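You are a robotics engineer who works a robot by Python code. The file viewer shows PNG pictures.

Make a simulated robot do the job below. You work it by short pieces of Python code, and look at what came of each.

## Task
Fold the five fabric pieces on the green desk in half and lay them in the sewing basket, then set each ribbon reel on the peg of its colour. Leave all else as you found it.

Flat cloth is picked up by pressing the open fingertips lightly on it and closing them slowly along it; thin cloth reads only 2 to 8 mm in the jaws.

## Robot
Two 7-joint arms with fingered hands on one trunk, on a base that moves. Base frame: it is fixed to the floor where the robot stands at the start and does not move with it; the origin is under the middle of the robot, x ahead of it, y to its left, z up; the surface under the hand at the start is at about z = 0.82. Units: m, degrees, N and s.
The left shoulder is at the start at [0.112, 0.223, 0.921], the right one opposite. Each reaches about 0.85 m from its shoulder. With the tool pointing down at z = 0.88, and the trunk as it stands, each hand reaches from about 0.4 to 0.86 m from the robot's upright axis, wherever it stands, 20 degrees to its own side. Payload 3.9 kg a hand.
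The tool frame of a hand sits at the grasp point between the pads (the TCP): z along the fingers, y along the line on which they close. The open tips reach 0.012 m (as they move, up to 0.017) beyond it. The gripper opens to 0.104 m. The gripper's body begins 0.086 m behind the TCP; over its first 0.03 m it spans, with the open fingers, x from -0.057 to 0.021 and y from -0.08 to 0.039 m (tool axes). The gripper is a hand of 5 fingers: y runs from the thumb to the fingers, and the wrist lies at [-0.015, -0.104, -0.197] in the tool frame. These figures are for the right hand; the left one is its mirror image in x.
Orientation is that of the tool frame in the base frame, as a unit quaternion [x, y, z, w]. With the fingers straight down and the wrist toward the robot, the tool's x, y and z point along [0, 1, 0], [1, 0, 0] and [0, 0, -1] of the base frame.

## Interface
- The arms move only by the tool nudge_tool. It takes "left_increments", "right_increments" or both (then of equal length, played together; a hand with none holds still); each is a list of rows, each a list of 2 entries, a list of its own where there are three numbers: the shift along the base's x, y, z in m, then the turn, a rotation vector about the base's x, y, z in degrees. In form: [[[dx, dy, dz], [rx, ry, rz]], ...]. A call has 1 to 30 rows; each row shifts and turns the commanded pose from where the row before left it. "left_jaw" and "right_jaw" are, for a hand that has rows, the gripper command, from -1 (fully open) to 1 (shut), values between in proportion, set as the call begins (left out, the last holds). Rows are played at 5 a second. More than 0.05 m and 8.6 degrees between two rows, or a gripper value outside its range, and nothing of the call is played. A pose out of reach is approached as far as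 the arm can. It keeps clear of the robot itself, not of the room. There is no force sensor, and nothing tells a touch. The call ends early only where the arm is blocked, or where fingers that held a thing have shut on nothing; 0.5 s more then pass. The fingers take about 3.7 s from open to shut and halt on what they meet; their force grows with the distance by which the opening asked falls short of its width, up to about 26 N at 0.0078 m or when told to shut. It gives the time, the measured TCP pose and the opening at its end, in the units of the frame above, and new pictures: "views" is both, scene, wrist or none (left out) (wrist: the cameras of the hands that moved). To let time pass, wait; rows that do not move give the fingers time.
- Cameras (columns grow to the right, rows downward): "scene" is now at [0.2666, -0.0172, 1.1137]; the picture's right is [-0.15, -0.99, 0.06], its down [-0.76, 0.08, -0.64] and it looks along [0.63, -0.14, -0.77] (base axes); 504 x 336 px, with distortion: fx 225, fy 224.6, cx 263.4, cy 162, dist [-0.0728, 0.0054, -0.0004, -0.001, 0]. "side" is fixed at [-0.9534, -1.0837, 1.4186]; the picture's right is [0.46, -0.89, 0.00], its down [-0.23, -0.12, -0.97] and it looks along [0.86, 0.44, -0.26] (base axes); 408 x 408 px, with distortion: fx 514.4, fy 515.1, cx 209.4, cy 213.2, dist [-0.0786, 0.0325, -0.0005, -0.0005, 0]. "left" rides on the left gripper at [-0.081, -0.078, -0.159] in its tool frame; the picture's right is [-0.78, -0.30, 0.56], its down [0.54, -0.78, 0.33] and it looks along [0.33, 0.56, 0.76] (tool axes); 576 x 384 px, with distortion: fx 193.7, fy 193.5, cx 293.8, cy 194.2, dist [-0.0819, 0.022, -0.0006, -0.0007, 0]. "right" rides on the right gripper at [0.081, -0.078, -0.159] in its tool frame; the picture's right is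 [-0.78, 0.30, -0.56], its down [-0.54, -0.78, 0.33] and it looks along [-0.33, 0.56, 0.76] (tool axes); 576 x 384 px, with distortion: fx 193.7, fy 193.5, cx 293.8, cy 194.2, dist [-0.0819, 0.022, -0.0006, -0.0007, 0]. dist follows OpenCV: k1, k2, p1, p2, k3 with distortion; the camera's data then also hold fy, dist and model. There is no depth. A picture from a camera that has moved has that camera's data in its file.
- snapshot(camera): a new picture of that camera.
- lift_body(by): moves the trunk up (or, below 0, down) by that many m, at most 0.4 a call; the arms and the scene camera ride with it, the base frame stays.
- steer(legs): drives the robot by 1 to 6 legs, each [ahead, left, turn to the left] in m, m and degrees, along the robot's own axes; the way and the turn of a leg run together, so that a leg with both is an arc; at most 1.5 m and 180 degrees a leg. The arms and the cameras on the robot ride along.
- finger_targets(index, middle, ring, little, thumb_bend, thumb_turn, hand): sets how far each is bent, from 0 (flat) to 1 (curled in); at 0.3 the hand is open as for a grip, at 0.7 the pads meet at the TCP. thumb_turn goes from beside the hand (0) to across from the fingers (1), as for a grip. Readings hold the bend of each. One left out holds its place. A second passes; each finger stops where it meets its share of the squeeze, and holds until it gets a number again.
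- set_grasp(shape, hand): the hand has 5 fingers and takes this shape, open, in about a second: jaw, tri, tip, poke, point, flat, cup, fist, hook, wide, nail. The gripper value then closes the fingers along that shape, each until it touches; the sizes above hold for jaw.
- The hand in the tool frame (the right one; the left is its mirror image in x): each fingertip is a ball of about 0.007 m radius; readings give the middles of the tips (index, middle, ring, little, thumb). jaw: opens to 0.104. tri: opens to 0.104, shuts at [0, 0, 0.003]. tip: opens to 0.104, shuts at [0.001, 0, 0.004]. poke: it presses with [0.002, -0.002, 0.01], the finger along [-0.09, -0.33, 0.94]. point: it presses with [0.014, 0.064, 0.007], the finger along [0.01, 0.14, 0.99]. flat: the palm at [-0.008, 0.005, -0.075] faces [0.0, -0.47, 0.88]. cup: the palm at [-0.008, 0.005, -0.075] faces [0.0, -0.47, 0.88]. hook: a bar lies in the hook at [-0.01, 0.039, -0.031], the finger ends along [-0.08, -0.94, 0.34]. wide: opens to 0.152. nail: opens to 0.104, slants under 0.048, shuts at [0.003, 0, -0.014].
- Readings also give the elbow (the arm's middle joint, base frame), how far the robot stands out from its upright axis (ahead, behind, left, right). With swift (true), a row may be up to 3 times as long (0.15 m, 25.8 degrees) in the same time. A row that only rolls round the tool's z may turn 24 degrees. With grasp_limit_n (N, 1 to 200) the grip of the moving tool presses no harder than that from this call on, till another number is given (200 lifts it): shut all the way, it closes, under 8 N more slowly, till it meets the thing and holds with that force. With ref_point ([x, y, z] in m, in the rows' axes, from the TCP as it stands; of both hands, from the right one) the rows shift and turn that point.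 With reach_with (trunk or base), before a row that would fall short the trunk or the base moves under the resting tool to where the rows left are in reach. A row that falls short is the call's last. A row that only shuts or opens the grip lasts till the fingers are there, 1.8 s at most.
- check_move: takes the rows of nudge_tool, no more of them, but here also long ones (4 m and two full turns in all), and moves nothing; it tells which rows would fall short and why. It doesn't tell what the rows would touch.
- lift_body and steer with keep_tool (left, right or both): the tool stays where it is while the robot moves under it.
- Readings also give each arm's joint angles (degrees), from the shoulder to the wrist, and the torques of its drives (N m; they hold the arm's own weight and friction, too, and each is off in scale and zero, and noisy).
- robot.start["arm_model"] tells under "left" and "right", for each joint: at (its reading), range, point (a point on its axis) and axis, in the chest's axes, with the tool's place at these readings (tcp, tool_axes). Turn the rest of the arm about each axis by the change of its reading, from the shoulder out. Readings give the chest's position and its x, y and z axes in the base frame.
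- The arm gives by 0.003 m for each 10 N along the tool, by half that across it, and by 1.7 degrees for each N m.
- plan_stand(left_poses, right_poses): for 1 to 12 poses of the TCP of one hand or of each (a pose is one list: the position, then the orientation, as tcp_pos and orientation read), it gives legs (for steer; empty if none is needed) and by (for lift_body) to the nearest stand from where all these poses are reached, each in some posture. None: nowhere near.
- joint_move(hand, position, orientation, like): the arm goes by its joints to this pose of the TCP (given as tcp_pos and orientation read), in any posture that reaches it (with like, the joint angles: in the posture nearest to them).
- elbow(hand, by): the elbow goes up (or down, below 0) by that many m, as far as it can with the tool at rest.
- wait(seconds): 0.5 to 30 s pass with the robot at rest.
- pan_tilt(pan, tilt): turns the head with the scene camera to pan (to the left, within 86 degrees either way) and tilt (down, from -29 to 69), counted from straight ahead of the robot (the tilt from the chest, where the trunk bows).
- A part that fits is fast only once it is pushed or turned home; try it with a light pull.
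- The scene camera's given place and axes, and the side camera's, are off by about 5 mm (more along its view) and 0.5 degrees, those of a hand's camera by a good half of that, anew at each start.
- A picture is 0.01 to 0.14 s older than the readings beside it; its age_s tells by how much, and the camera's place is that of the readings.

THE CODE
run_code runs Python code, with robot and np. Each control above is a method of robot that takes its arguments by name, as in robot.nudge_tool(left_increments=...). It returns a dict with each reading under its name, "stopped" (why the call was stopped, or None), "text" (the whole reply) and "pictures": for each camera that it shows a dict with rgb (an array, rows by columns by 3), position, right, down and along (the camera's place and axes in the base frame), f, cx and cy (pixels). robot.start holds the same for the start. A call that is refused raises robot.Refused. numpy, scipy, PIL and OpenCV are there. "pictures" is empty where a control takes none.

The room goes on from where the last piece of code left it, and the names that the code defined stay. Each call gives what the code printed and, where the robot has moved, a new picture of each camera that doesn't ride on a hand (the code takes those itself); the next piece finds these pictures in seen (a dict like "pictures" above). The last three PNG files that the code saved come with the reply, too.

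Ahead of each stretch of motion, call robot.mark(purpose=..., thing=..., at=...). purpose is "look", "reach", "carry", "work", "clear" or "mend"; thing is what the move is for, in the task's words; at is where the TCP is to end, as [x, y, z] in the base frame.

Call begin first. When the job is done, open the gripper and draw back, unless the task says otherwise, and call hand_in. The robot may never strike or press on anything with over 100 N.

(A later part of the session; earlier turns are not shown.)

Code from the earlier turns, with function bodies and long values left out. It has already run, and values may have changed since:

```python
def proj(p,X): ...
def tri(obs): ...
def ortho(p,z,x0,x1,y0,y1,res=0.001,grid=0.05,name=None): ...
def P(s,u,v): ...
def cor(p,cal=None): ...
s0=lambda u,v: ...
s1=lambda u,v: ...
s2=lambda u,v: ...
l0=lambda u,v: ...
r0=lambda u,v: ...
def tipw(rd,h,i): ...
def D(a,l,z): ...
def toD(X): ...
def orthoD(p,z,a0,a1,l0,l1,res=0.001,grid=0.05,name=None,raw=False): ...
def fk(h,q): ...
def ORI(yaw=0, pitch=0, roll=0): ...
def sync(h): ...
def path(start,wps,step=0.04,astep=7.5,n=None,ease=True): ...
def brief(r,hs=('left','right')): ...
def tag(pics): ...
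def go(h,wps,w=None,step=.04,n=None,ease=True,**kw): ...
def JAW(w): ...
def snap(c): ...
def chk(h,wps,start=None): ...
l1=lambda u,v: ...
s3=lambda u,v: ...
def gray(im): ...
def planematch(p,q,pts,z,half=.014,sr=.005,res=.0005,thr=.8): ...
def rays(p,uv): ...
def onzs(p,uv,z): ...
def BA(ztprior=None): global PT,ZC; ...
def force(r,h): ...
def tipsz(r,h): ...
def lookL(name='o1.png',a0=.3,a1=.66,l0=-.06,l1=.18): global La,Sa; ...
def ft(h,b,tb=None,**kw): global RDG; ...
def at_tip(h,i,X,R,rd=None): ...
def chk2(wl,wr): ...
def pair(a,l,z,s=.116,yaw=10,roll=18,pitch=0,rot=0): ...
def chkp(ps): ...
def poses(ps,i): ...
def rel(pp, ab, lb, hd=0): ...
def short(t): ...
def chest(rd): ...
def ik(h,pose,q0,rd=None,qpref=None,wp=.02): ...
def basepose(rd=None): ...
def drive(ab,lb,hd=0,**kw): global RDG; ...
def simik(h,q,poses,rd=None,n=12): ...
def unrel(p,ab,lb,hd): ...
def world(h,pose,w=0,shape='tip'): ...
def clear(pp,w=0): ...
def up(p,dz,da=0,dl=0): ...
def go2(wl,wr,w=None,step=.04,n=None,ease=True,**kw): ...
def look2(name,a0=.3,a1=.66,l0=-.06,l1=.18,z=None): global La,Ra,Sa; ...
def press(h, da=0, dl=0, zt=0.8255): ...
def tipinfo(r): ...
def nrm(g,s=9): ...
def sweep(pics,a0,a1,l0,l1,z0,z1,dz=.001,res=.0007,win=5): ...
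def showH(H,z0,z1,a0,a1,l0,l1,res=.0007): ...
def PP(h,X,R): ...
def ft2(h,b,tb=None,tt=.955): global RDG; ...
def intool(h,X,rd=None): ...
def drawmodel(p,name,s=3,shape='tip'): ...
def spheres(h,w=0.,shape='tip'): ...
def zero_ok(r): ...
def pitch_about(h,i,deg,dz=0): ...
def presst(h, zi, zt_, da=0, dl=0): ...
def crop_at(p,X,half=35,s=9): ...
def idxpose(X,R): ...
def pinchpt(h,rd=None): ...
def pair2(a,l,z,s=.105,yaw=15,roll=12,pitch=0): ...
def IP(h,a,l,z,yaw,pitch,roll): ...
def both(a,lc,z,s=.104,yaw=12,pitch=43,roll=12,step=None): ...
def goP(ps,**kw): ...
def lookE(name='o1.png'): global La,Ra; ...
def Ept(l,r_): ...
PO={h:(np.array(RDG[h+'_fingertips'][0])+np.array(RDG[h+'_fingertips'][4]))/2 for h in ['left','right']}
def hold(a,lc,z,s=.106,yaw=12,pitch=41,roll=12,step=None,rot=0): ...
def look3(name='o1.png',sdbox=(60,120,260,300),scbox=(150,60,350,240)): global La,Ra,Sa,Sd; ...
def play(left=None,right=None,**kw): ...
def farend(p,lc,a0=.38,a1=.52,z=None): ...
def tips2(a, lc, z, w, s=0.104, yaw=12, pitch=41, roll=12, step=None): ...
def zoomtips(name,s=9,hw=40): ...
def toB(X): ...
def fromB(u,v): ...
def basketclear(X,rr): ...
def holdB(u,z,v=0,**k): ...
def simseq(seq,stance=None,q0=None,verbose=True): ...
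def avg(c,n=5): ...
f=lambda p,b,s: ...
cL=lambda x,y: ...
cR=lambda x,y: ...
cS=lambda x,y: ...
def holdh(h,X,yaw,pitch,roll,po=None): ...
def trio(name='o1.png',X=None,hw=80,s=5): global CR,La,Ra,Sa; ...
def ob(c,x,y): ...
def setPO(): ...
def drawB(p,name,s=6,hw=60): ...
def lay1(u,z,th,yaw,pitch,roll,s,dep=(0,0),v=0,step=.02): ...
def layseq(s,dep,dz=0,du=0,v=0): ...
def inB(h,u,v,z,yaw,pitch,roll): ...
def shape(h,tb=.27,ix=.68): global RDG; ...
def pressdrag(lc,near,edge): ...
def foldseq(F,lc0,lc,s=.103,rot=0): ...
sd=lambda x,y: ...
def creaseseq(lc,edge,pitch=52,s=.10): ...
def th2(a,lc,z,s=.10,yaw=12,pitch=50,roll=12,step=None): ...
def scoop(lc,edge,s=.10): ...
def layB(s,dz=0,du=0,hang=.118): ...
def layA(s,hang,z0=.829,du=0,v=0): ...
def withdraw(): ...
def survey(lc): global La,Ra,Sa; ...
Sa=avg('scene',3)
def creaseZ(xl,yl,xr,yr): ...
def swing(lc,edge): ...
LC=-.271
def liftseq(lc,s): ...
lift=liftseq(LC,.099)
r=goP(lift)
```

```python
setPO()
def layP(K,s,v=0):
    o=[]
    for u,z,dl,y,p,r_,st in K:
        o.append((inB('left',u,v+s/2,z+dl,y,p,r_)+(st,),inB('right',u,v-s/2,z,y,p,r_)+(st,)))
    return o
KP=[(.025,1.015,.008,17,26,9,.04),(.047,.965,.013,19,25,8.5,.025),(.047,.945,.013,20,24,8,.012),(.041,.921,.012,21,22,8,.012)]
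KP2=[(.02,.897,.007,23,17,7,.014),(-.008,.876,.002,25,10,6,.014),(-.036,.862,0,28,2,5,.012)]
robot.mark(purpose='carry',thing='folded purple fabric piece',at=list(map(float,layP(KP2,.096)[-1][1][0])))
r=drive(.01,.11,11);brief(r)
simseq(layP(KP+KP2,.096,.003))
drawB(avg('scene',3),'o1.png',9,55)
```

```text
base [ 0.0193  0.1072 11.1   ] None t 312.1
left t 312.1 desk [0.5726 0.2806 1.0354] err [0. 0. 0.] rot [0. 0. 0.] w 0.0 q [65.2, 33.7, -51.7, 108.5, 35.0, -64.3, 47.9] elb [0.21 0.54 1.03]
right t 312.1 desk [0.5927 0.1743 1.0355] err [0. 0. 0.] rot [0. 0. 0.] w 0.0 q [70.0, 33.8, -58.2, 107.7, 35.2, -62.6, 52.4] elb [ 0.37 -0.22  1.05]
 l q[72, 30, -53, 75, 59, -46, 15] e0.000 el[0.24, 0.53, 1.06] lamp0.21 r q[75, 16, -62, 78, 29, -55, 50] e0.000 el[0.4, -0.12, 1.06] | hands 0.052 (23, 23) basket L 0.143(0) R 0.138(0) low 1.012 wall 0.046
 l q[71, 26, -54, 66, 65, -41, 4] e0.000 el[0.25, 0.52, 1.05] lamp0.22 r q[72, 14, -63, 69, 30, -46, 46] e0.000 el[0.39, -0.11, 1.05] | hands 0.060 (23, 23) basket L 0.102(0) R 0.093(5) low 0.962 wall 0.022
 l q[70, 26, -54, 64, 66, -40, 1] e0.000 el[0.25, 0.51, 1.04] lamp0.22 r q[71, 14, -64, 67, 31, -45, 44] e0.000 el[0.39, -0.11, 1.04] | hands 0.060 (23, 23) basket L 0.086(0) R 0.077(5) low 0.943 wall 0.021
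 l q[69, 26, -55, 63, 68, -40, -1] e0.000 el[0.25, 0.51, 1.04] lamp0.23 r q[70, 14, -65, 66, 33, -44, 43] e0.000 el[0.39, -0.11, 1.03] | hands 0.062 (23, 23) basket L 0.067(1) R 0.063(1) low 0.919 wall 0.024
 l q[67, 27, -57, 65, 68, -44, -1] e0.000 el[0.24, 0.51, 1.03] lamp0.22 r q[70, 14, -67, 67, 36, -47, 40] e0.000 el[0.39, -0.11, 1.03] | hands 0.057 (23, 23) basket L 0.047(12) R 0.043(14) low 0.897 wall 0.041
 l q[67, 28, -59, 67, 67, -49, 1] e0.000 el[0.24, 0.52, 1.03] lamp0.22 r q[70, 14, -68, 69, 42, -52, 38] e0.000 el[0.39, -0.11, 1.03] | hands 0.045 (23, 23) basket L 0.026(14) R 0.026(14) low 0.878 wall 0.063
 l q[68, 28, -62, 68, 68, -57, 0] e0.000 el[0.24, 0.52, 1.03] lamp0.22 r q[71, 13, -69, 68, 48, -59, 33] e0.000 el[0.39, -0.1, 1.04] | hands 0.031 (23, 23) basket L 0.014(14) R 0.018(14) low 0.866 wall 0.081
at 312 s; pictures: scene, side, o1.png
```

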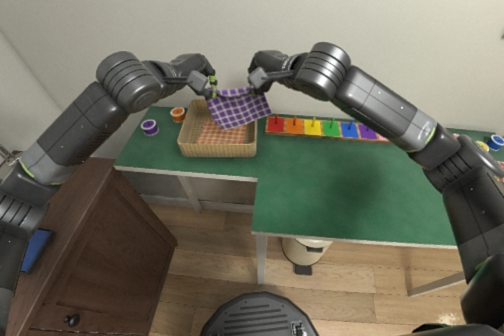

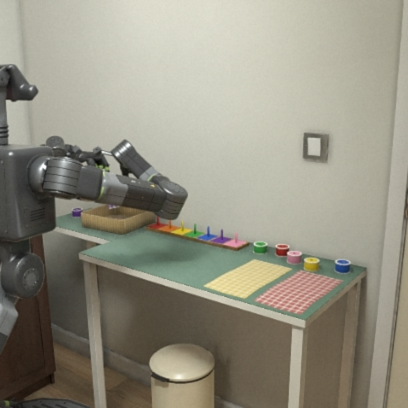

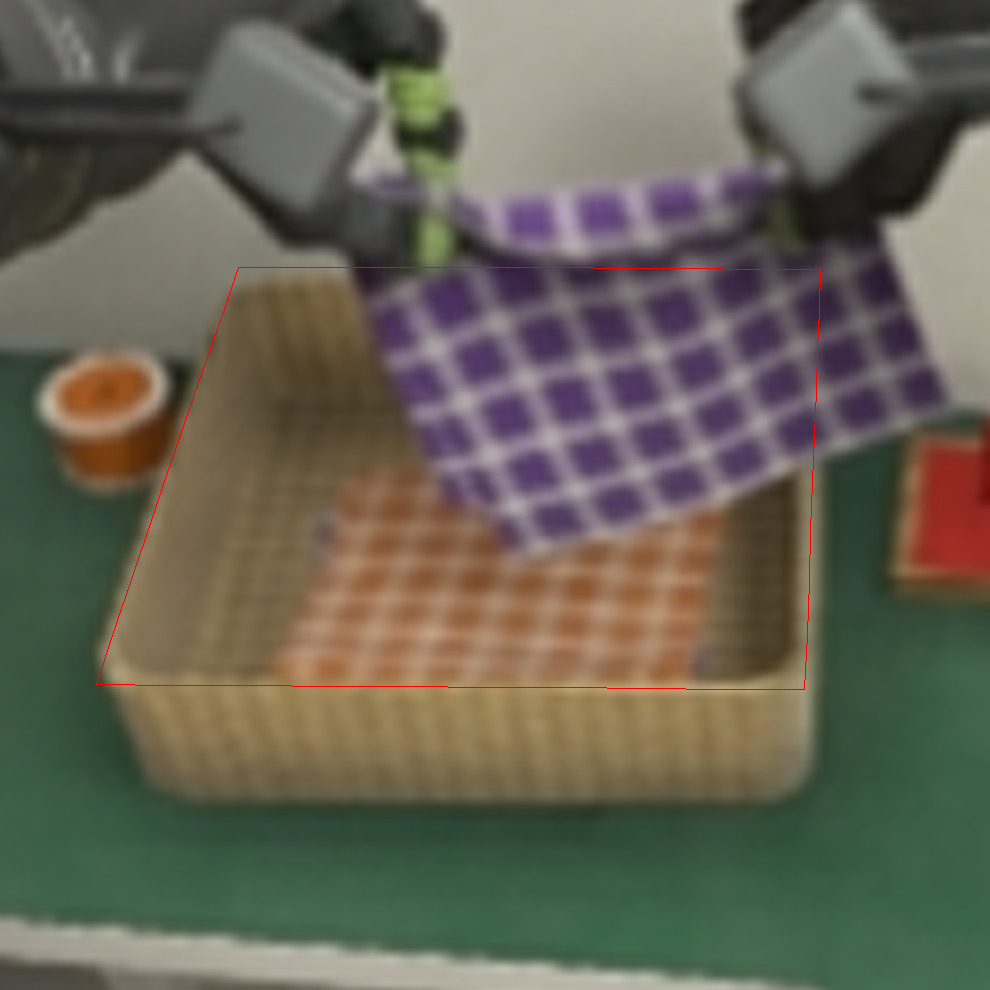

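```python
KP=[(.025,1.015,.012,17,26,9,.04),(.047,.962,.018,19,25,8.5,.025)]
r=goP(layP(KP,.095,.005));zero_ok(r)
trio('o1.png',(*fromB(.04,0),.89),hw=100,s=4)
```

```text
left t 317.0 desk [0.6957 0.3565 0.9823] err [-0.0004 -0.0002  0.0005] rot [-0.3 -0.2 -0.2] w 0.0 q [70.2, 26.6, -52.1, 66.6, 64.4, -41.9, 3.4] elb [0.25 0.51 1.05]
right t 317.0 desk [0.7051 0.2511 0.964 ] err [-0.0007 -0.0004  0.0003] rot [ 0.3 -0.  -0.2] w 0.0 q [71.8, 13.9, -62.9, 69.7, 28.9, -47.0, 46.6] elb [ 0.39 -0.11  1.04]
at 317 s; pictures: scene, side, o1.png, o1s.png
```

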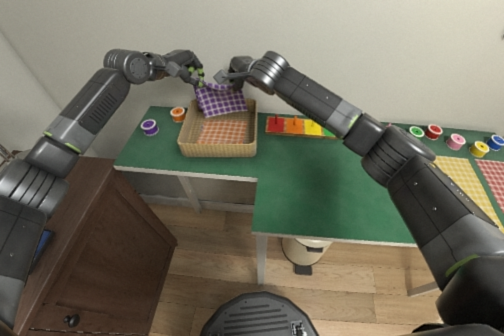

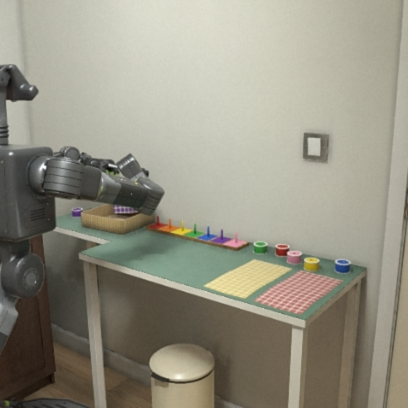

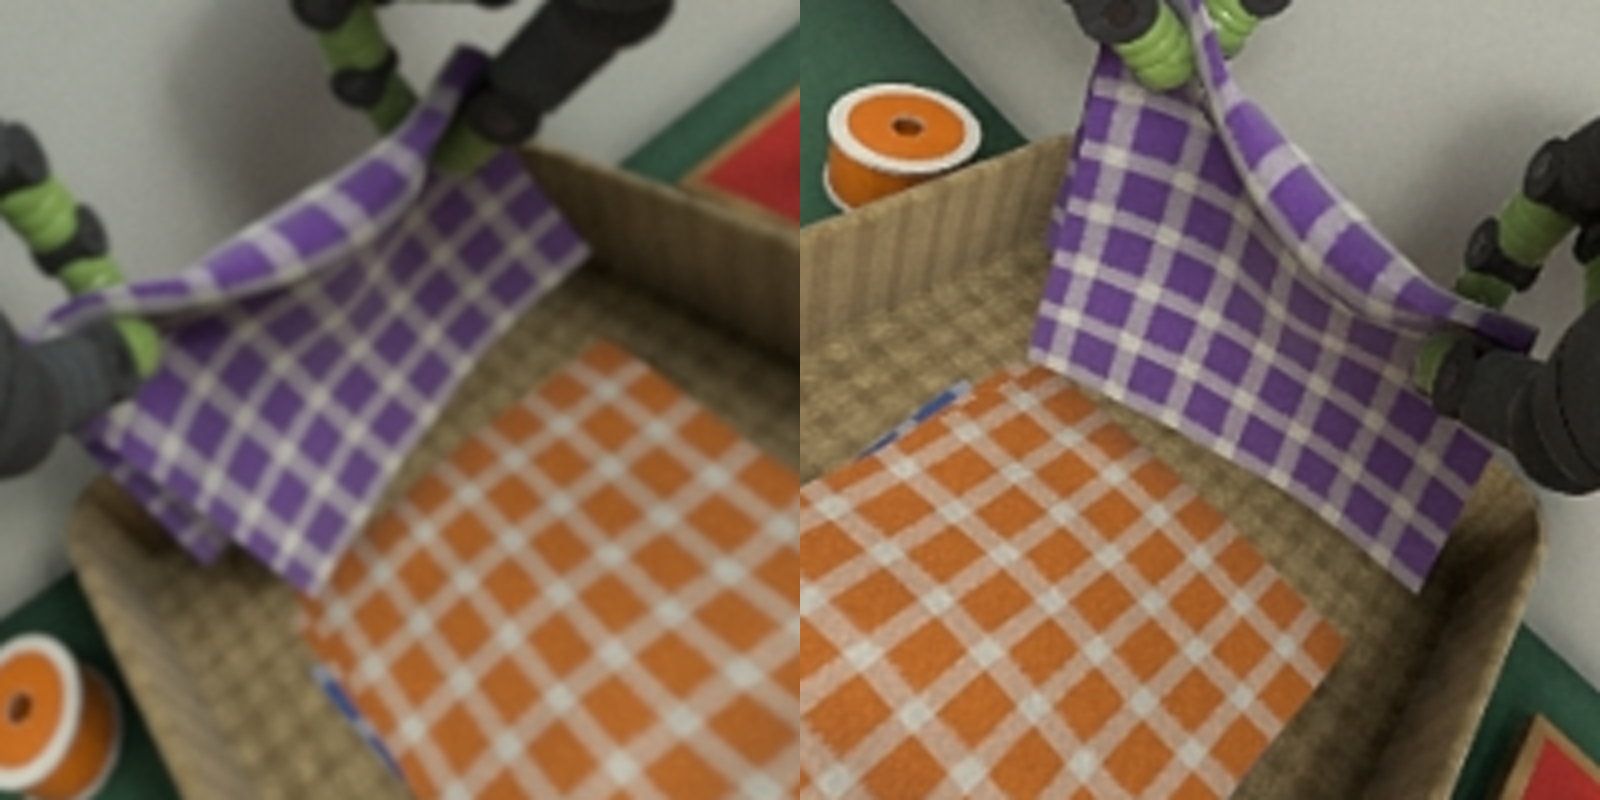

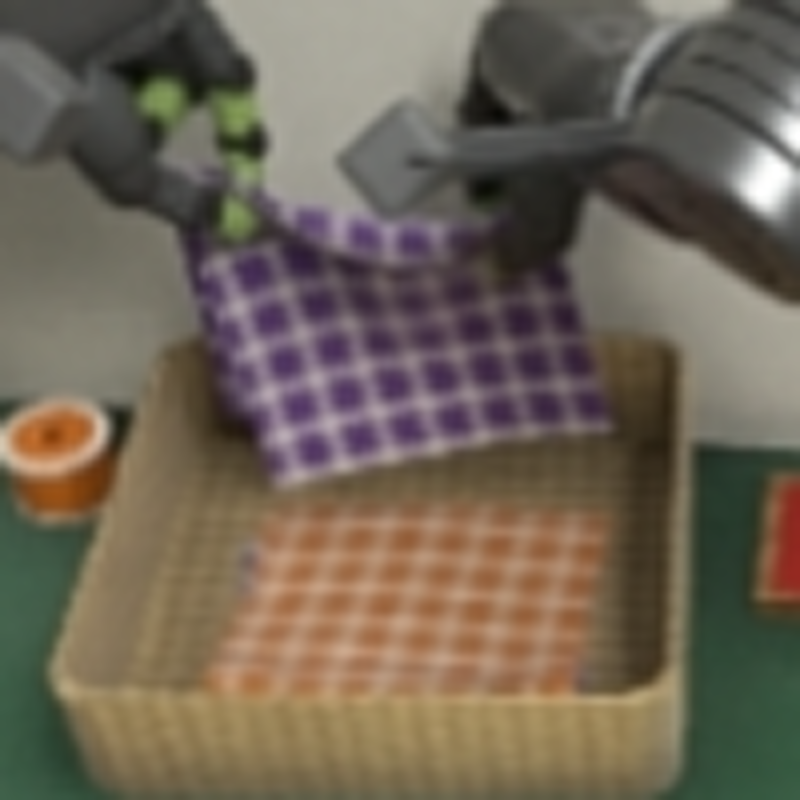

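```python
for nm,o in [('botL',[ob('left',315,598),ob('right',1028,358),ob('scene',278,488)]),('botR',[ob('left',592,252),ob('right',1420,595),ob('scene',615,430)]),('topL',[ob('left',208,567),ob('right',1047,248),ob('scene',235,420)]),('orR',[ob('left',600,340),ob('right',1348,640),ob('scene',612,515)])]:
    X,res=tri(o);X=toD(X);print(nm,toB(X).round(4),X[2].round(4),res)
print(toB(pinchpt('left')),pinchpt('left')[2],toB(pinchpt('right')),pinchpt('right')[2])
```

```text
botL [0.036  0.0579] 0.8517 [0.0017, 0.0021, 0.0013]
botR [ 0.0462 -0.0837] 0.8754 [0.0016, 0.0017, 0.0006]
topL [0.0563 0.0777] 0.8715 [0.0025, 0.002, 0.0007]
orR [ 0.0491 -0.08  ] 0.8268 [0.0015, 0.0016, 0.0005]
[0.0465 0.0526] 0.9799918187559488 [ 0.0464 -0.0429] 0.9623313380802846
at 317 s; pictures: none, as the robot has not moved
```

```python
K3=[(.054,.941,.018,.009,20,24,8,.012),(.046,.927,.010,.007,21,22,8,.01),(.036,.912,.007,.005,22,20,7.5,.012),(.018,.893,.004,.003,23,16,7,.014),(-.008,.875,.001,.002,25,10,6,.014),(-.036,.862,0,.001,28,2,5,.012)]
seq=[(inB('left',u,v+.0475,z+dl,y,p,r_)+(st,),inB('right',u,v-.0475,z,y,p,r_)+(st,)) for u,z,dl,v,y,p,r_,st in K3]
for p in seq:print(clear(tuple(q[:2] for q in p)))
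r=goP(seq);zero_ok(r)
trio('o1.png',(*fromB(-.01,0),.85),hw=100,s=4)
```

```text
hands 0.060 (23, 23) basket L 0.083(0) R 0.069(5) low 0.939 wall 0.014
hands 0.061 (23, 23) basket L 0.067(0) R 0.064(5) low 0.925 wall 0.020
hands 0.060 (23, 23) basket L 0.056(1) R 0.057(12) low 0.911 wall 0.028
hands 0.054 (23, 23) basket L 0.041(12) R 0.040(14) low 0.893 wall 0.043
hands 0.044 (23, 23) basket L 0.024(14) R 0.025(14) low 0.877 wall 0.063
hands 0.030 (23, 23) basket L 0.016(14) R 0.017(14) low 0.866 wall 0.081
left t 321.1 desk [0.615  0.3431 0.8642] err [-0.0003 -0.001   0.0012] rot [-0.3 -0.1 -0.1] w 0.0 q [67.2, 27.4, -60.1, 69.2, 67.0, -57.4, 0.8] elb [0.24 0.52 1.03]
right t 321.1 desk [0.6241 0.2412 0.863 ] err [-0.0004  0.0002  0.0001] rot [ 0.1 -0.1  0.1] w 0.0 q [70.3, 13.3, -68.8, 69.3, 47.6, -59.4, 33.4] elb [ 0.39 -0.11  1.03]
at 321 s; pictures: scene, side, o1.png, o1s.png
```

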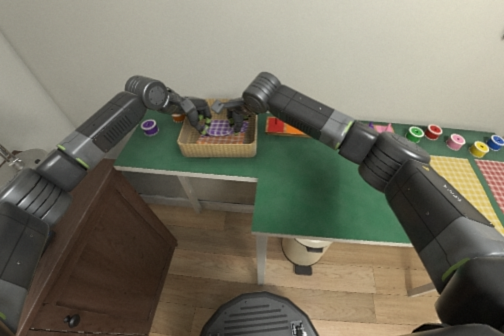

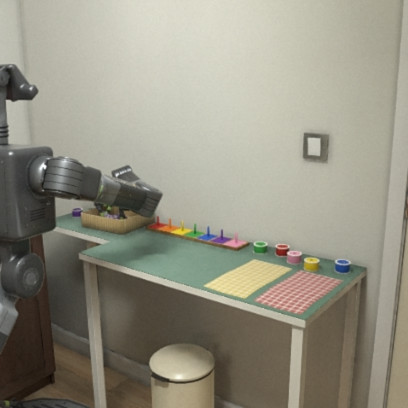

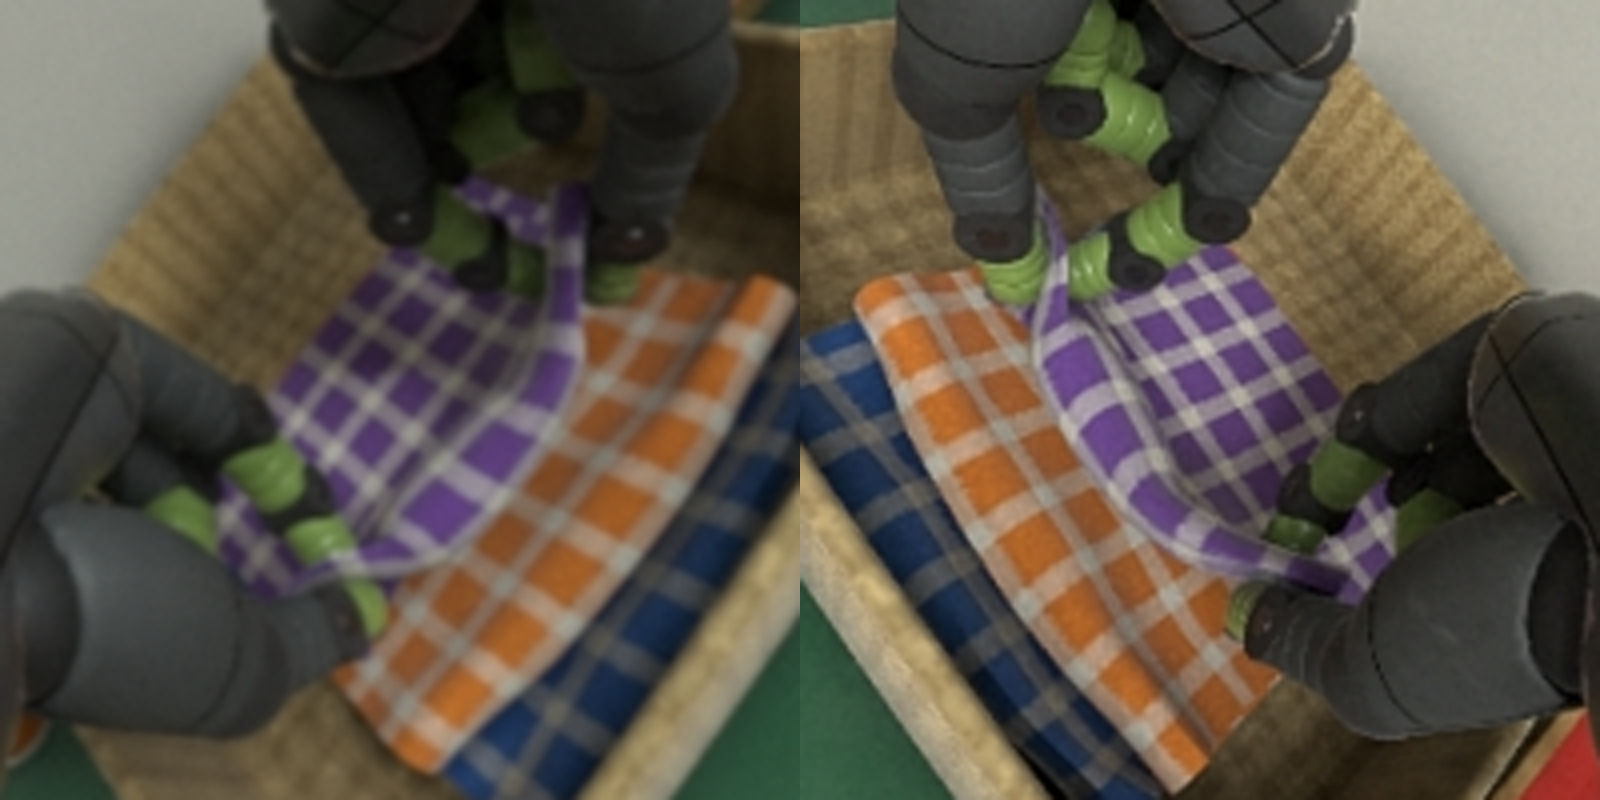

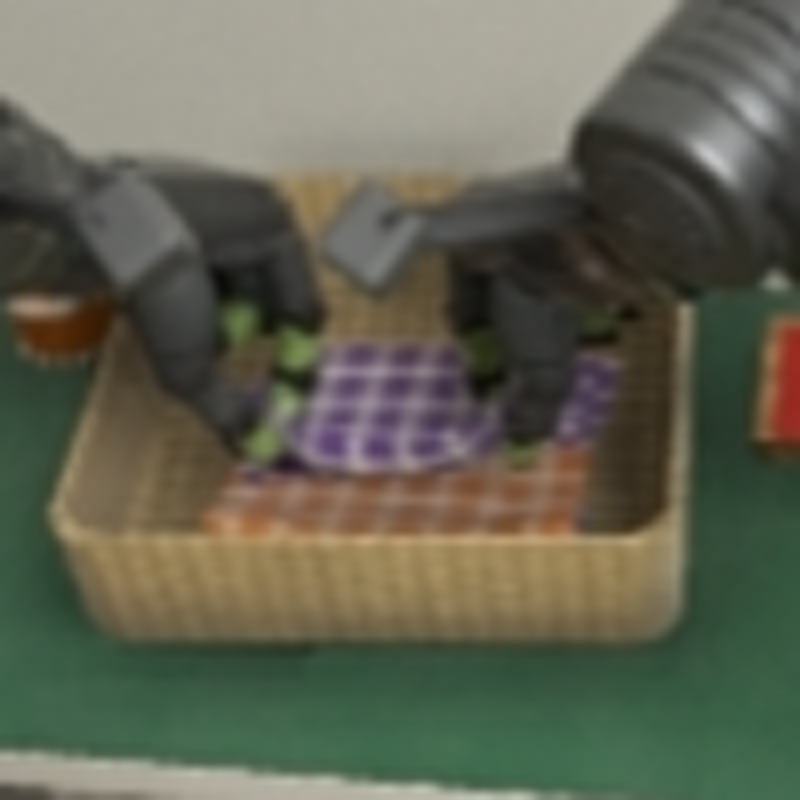

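```python
robot.mark(purpose='clear',thing='folded purple fabric piece',at=list(map(float,D(*fromB(-.055,-.085),.975))))
ft2('left',.68,.27);r=ft2('right',.68,.27)
trio('o3.png',(*fromB(-.01,0),.85),hw=100,s=4)
```

```text
at 323 s; pictures: scene, side, o3.png, o3s.png
```

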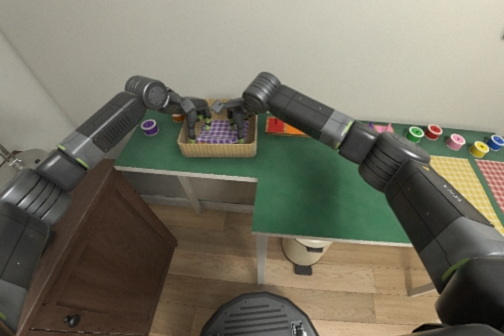

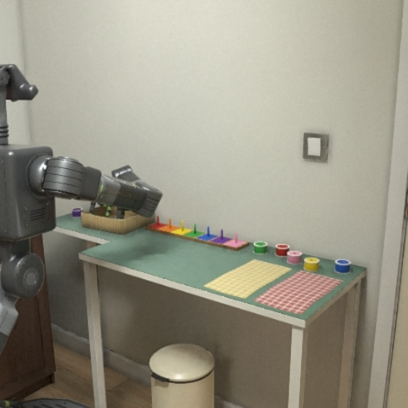

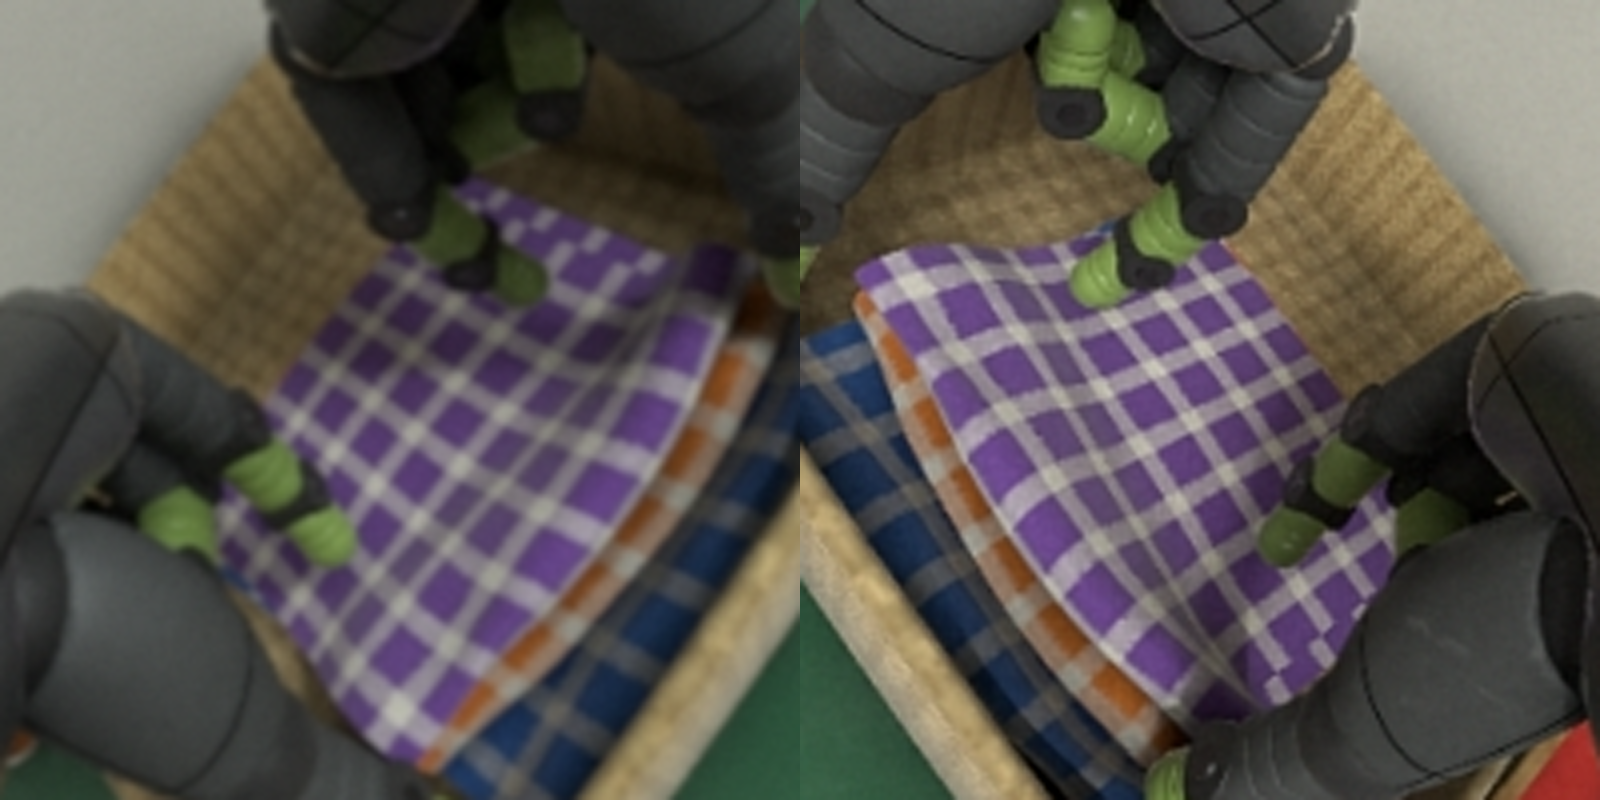

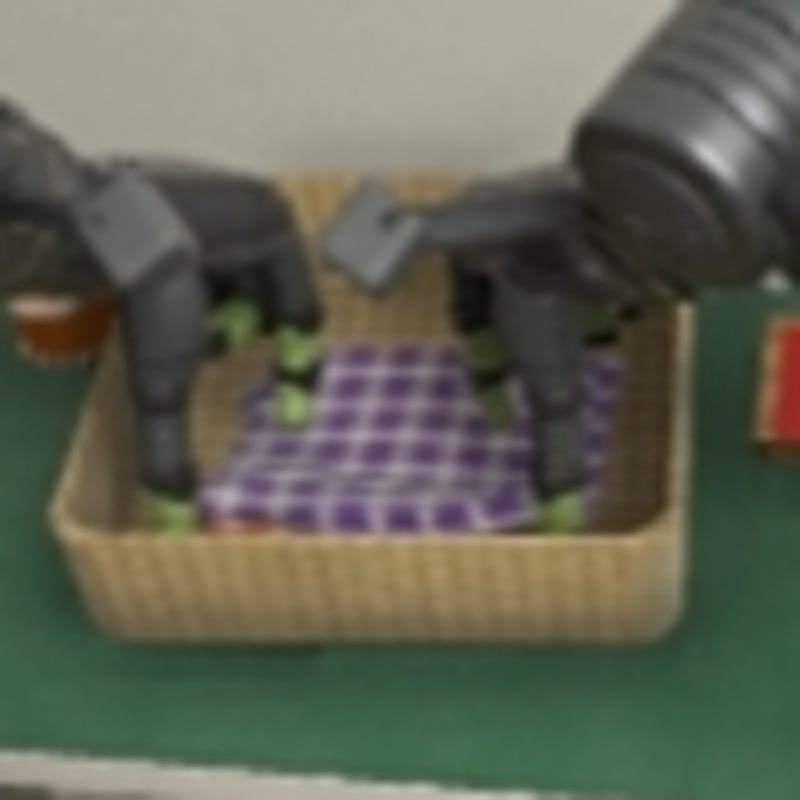

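```python
r=withdraw();zero_ok(r)
trio('o1.png',(*fromB(-.01,0),.83),hw=66,s=6)
```

```text
left t 325.4 desk [0.5947 0.3148 0.9778] err [ 0.0003 -0.0008  0.0009] rot [-0.2 -0.2  0. ] w 0.0575 q [65.2, 36.9, -54.6, 95.1, 53.8, -51.9, 26.4] elb [0.2  0.56 1.04]
right t 325.4 desk [0.6047 0.1987 0.9776] err [-0.0004  0.0002  0.0007] rot [ 0.1 -0.1 -0. ] w 0.0571 q [68.8, 27.8, -62.7, 99.5, 32.3, -63.2, 54.2] elb [ 0.38 -0.19  1.04]
at 325 s; pictures: scene, side, o1.png, o1s.png
```

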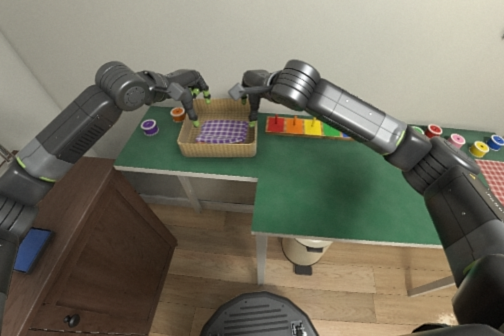

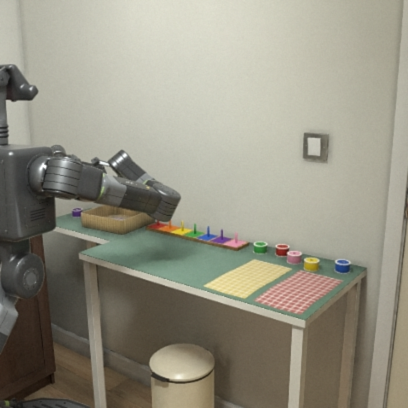

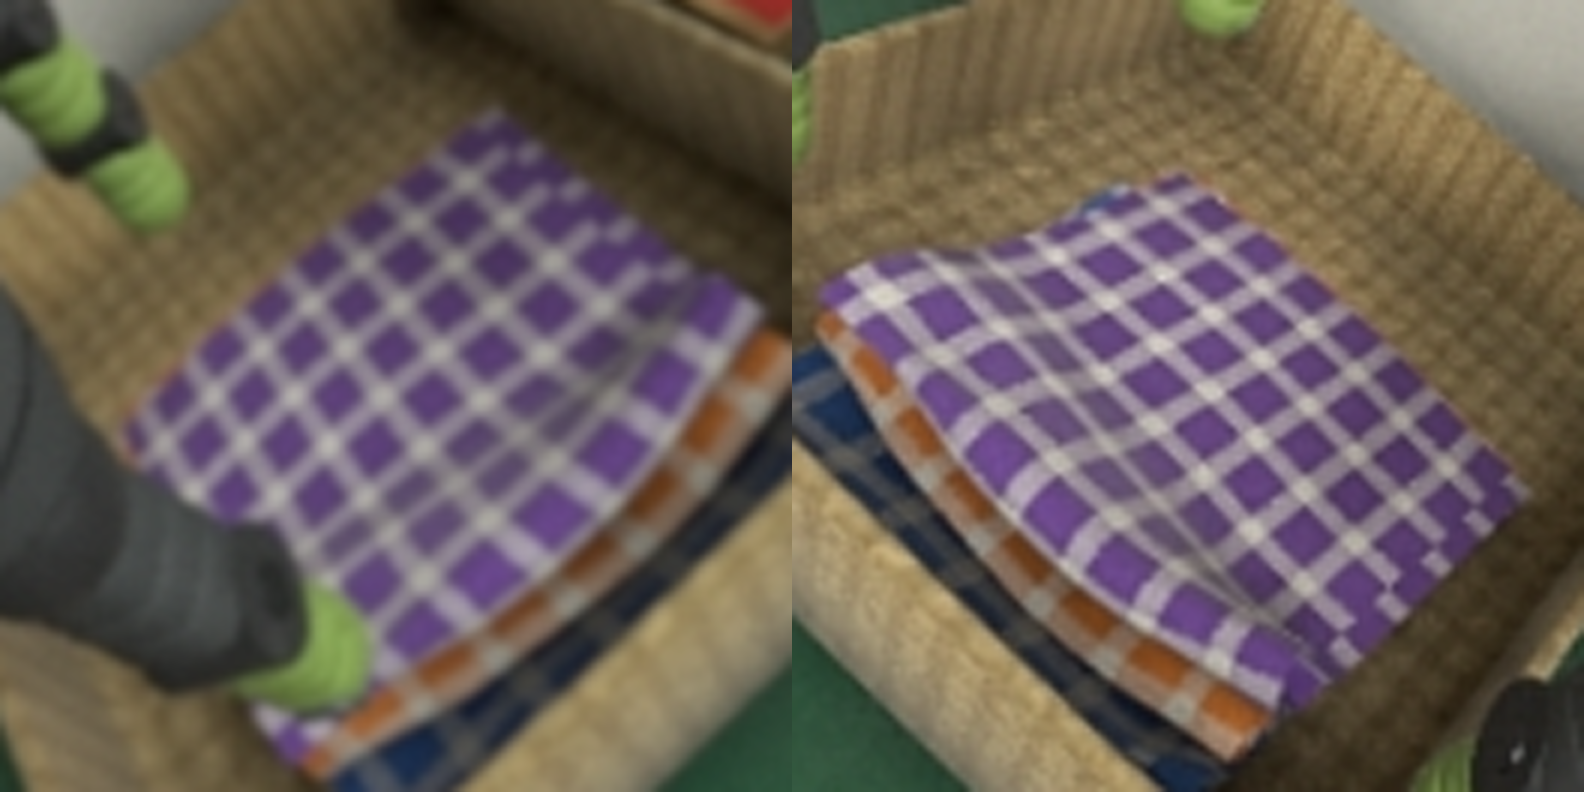

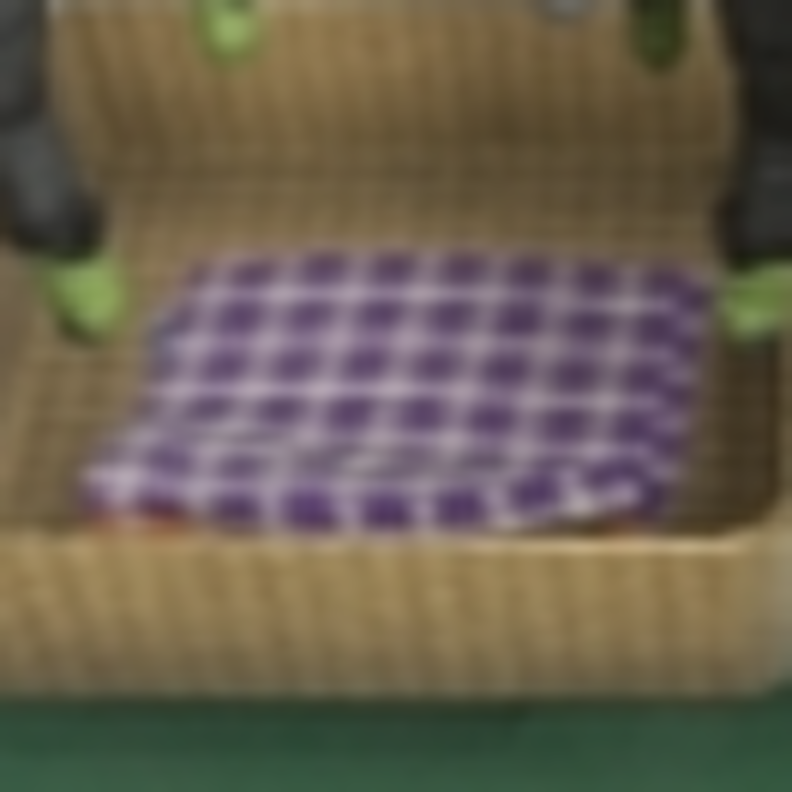

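```python
for nm,o in [('r1',[ob('left',425,580),ob('right',998,405)]),('r2',[ob('left',490,520),ob('right',1058,463)]),('r3',[ob('left',545,465),ob('right',1120,520)]),('m1',[ob('left',420,447),ob('right',1162,435)]),('m2',[ob('left',370,397),ob('right',1215,385)]),('e1',[ob('left',310,302),ob('right',1308,328)]),('crL',[ob('left',280,748),ob('right',822,300)]),('crR',[ob('left',762,312),ob('right',1278,705)]),('crM',[ob('left',590,483),ob('right',1085,545)]),('endR',[ob('left',497,110),ob('right',1530,493)])]:
    X,res=tri(o);X=toD(X);print(nm,toB(X).round(4),X[2].round(4),res)
```

```text
r1 [-0.0573  0.0244] 0.8443 [0.001, 0.001]
r2 [-0.0567  0.0042] 0.8432 [0.0008, 0.0008]
r3 [-0.0528 -0.0145] 0.8365 [0.0006, 0.0006]
m1 [-0.0137  0.0035] 0.813 [0.0002, 0.0002]
m2 [0.0058 0.0045] 0.8182 [0.0008, 0.0008]
e1 [ 0.0371 -0.0011] 0.8277 [0.0003, 0.0003]
crL [-0.0647  0.0733] 0.841 [0.0013, 0.0013]
crR [-0.0655 -0.0735] 0.8461 [0.0016, 0.0016]
crM [-0.069  -0.0173] 0.849 [0.0006, 0.0006]
endR [ 0.0473 -0.0859] 0.8253 [0.0011, 0.0011]
at 325 s; pictures: none, as the robot has not moved
```

```python
robot.mark(purpose='reach',thing='yellow fabric piece',at=list(map(float,both(.367,-.447,.8252,pitch=41)[1][0])))
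r=drive(-.195,-.447,0);tipinfo(r)
survey(-.447)
```

```text
base [-0.203  -0.4392 -0.1   ] None t 329.1
left w 0.0575 [0.68, 1.0, 1.0, 1.0, 0.33, 0.93] idx [ 0.4146 -0.3566  0.9786] th [ 0.3521 -0.3271  0.9569] dz 0.0
right w 0.0571 [0.68, 1.0, 1.0, 1.0, 0.33, 0.93] idx [ 0.4036 -0.4541  0.9789] th [ 0.3377 -0.4701  0.9568] dz 0.0
at 329 s; pictures: scene, side, s0.png, o1.png
```

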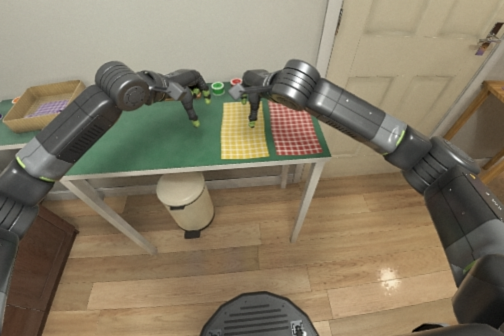

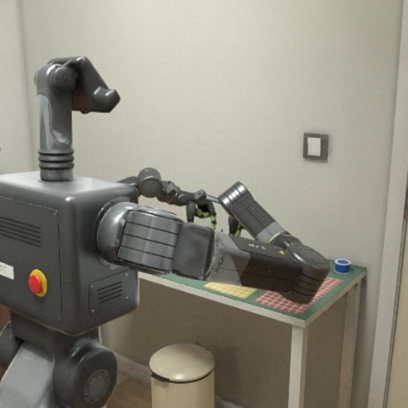

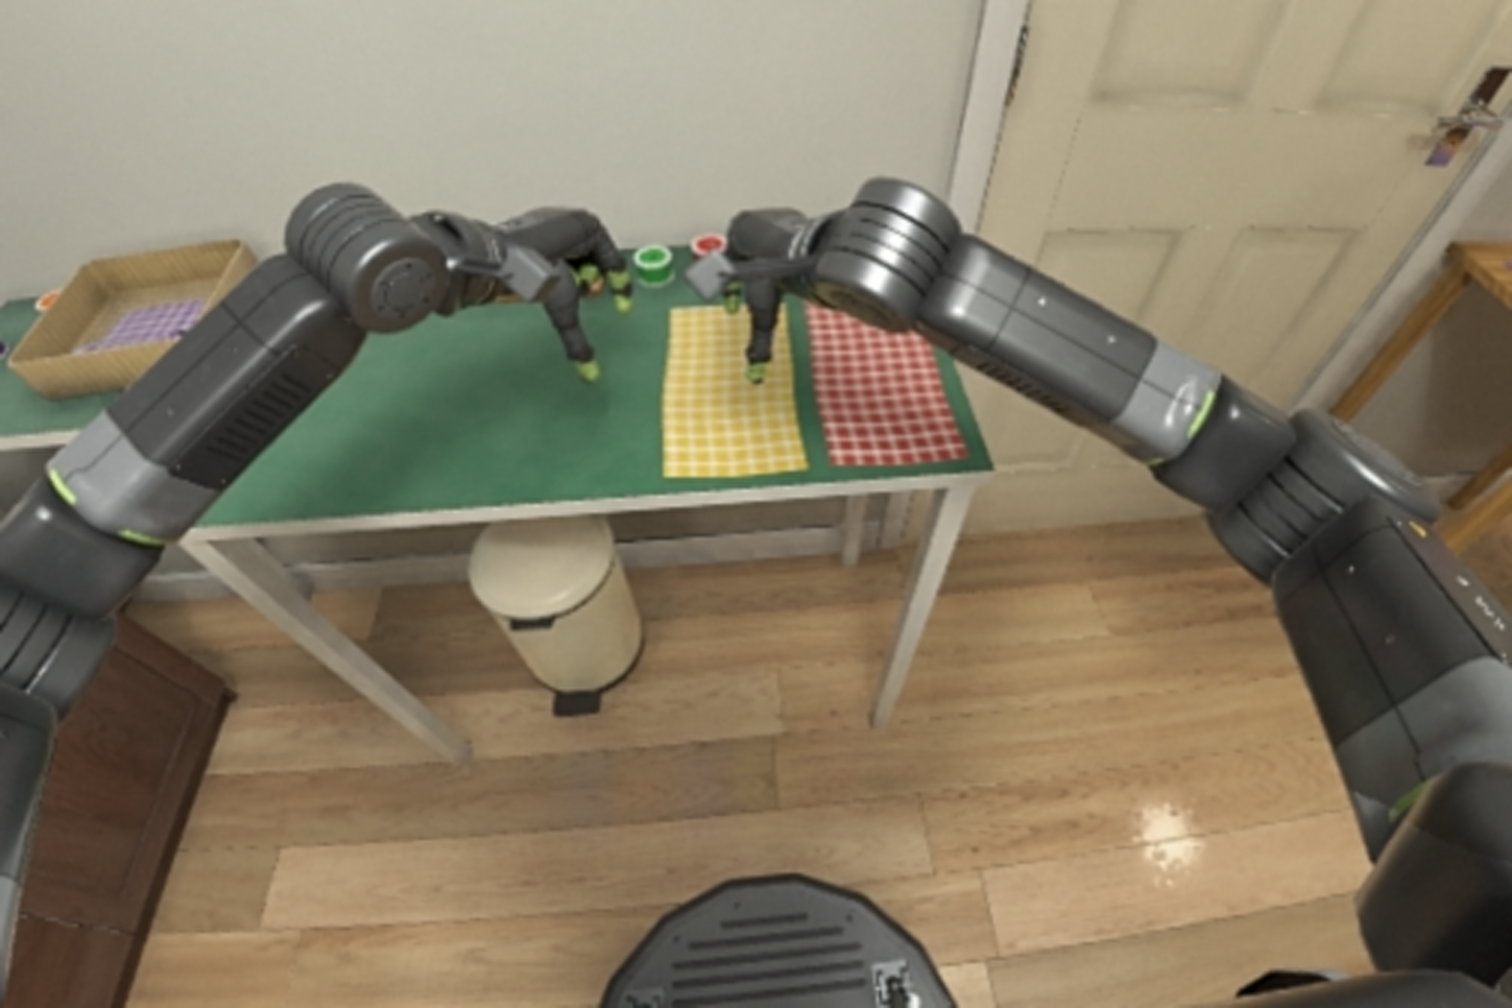

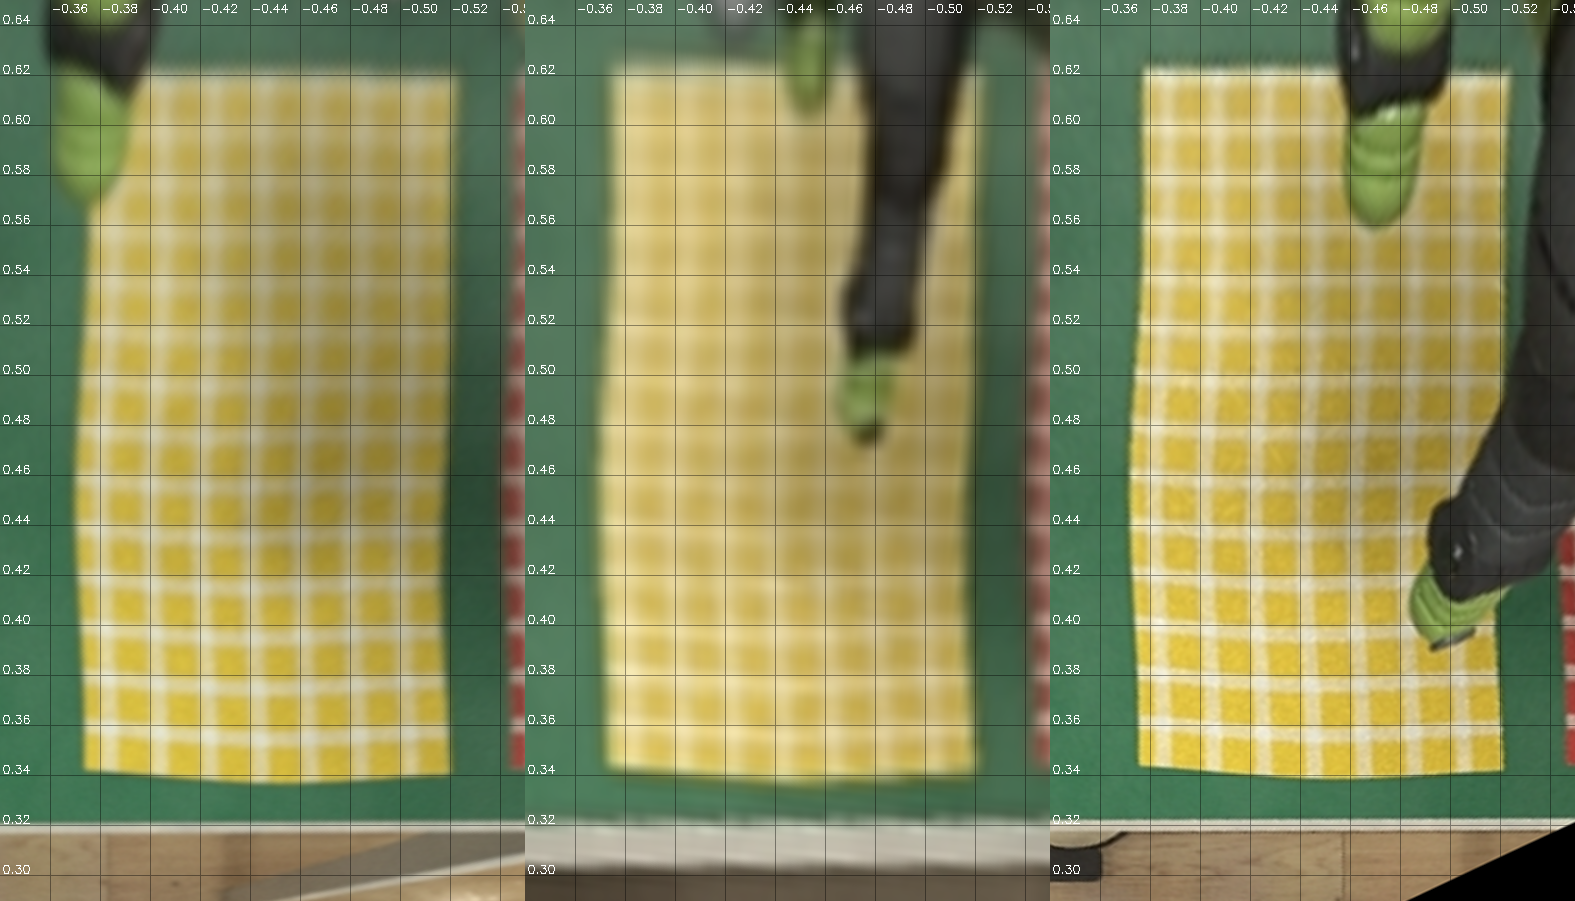

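```python
LC=-.4475
def pressdrag(lc,near,edge,p=46):
    a0=near+.0265
    ps=[both(a0-.012,lc,.89,pitch=p),both(a0-.009,lc,.852,pitch=p,step=.025),both(a0-.002,lc,.835,pitch=p,step=.015),both(a0,lc,.8252,pitch=p,step=.008)]
    r=goP(ps,quiet=True);tipinfo(r)
    if not zero_ok(r):return r
    r=goP([both(edge-.0015,lc,.8252,pitch=p,step=.009)],quiet=True);tipinfo(r);zero_ok(r)
    return r
simseq([both(.356,LC,.89,pitch=46),both(.3675,LC,.8252,pitch=46),both(.32,LC,.8252,pitch=46)])
r=pressdrag(LC,.341,.321);brief(r)
trio('o1.png',(.31,LC,.81),hw=100,s=4);print(farend(Sa,LC,.5,.63))
```

```text
l q[24, 26, -41, 109, -16, -33, 56] e0.000 el[-0.06, -0.08, 0.88] lamp0.89 r q[33, 37, -54, 109, -24, -35, 78] e0.000 el[-0.03, -0.84, 0.92] | hands 0.070 (23, 23) basket L 0.536(15) R 0.699(5) low 0.873 wall 0.398
 l q[19, 21, -37, 97, -25, -21, 59] e0.000 el[-0.08, -0.11, 0.86] lamp0.92 r q[26, 31, -49, 98, -37, -25, 84] e0.000 el[-0.05, -0.81, 0.89] | hands 0.070 (23, 23) basket L 0.527(15) R 0.695(5) low 0.809 wall 0.387
 l q[11, 22, -36, 106, -28, -23, 58] e0.000 el[-0.12, -0.1, 0.85] lamp0.94 r q[19, 33, -49, 107, -40, -29, 84] e0.000 el[-0.08, -0.83, 0.89] | hands 0.070 (23, 23) basket L 0.548(15) R 0.710(5) low 0.809 wall 0.434
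left w 0.0581 [0.67, 1.0, 1.0, 1.0, 0.33, 0.93] idx [ 0.3678 -0.3962  0.8272] th [ 0.3157 -0.3854  0.7769] dz 0.0013
right w 0.0575 [0.67, 1.0, 1.0, 1.0, 0.33, 0.93] idx [ 0.3677 -0.4999  0.8265] th [ 0.3152 -0.5106  0.7773] dz 0.0014
left w 0.0585 [0.67, 1.0, 1.0, 1.0, 0.33, 0.93] idx [ 0.3201 -0.3958  0.8264] th [ 0.2679 -0.3849  0.7761] dz 0.0005
right w 0.0581 [0.67, 1.0, 1.0, 1.0, 0.33, 0.93] idx [ 0.3202 -0.499   0.8263] th [ 0.2681 -0.5102  0.7765] dz 0.0006
left t 333.8 desk [ 0.3127 -0.3876  0.8209] err [-0.0004 -0.0002  0.0005] rot [-0.1  0.1  0. ] w 0.0585 q [11.5, 22.8, -36.9, 106.3, -28.7, -23.8, 60.3] elb [-0.12 -0.1   0.85]
right t 333.8 desk [ 0.3128 -0.5078  0.821 ] err [-0.0002 -0.0001  0.0006] rot [0.  0.2 0.1] w 0.0581 q [19.7, 33.6, -49.3, 107.1, -39.7, -29.5, 83.5] elb [-0.08 -0.83  0.89]
[np.float64(0.5805), np.float64(0.5815), np.float64(0.5795)]
at 334 s; pictures: scene, side, o1.png, o1s.png
```

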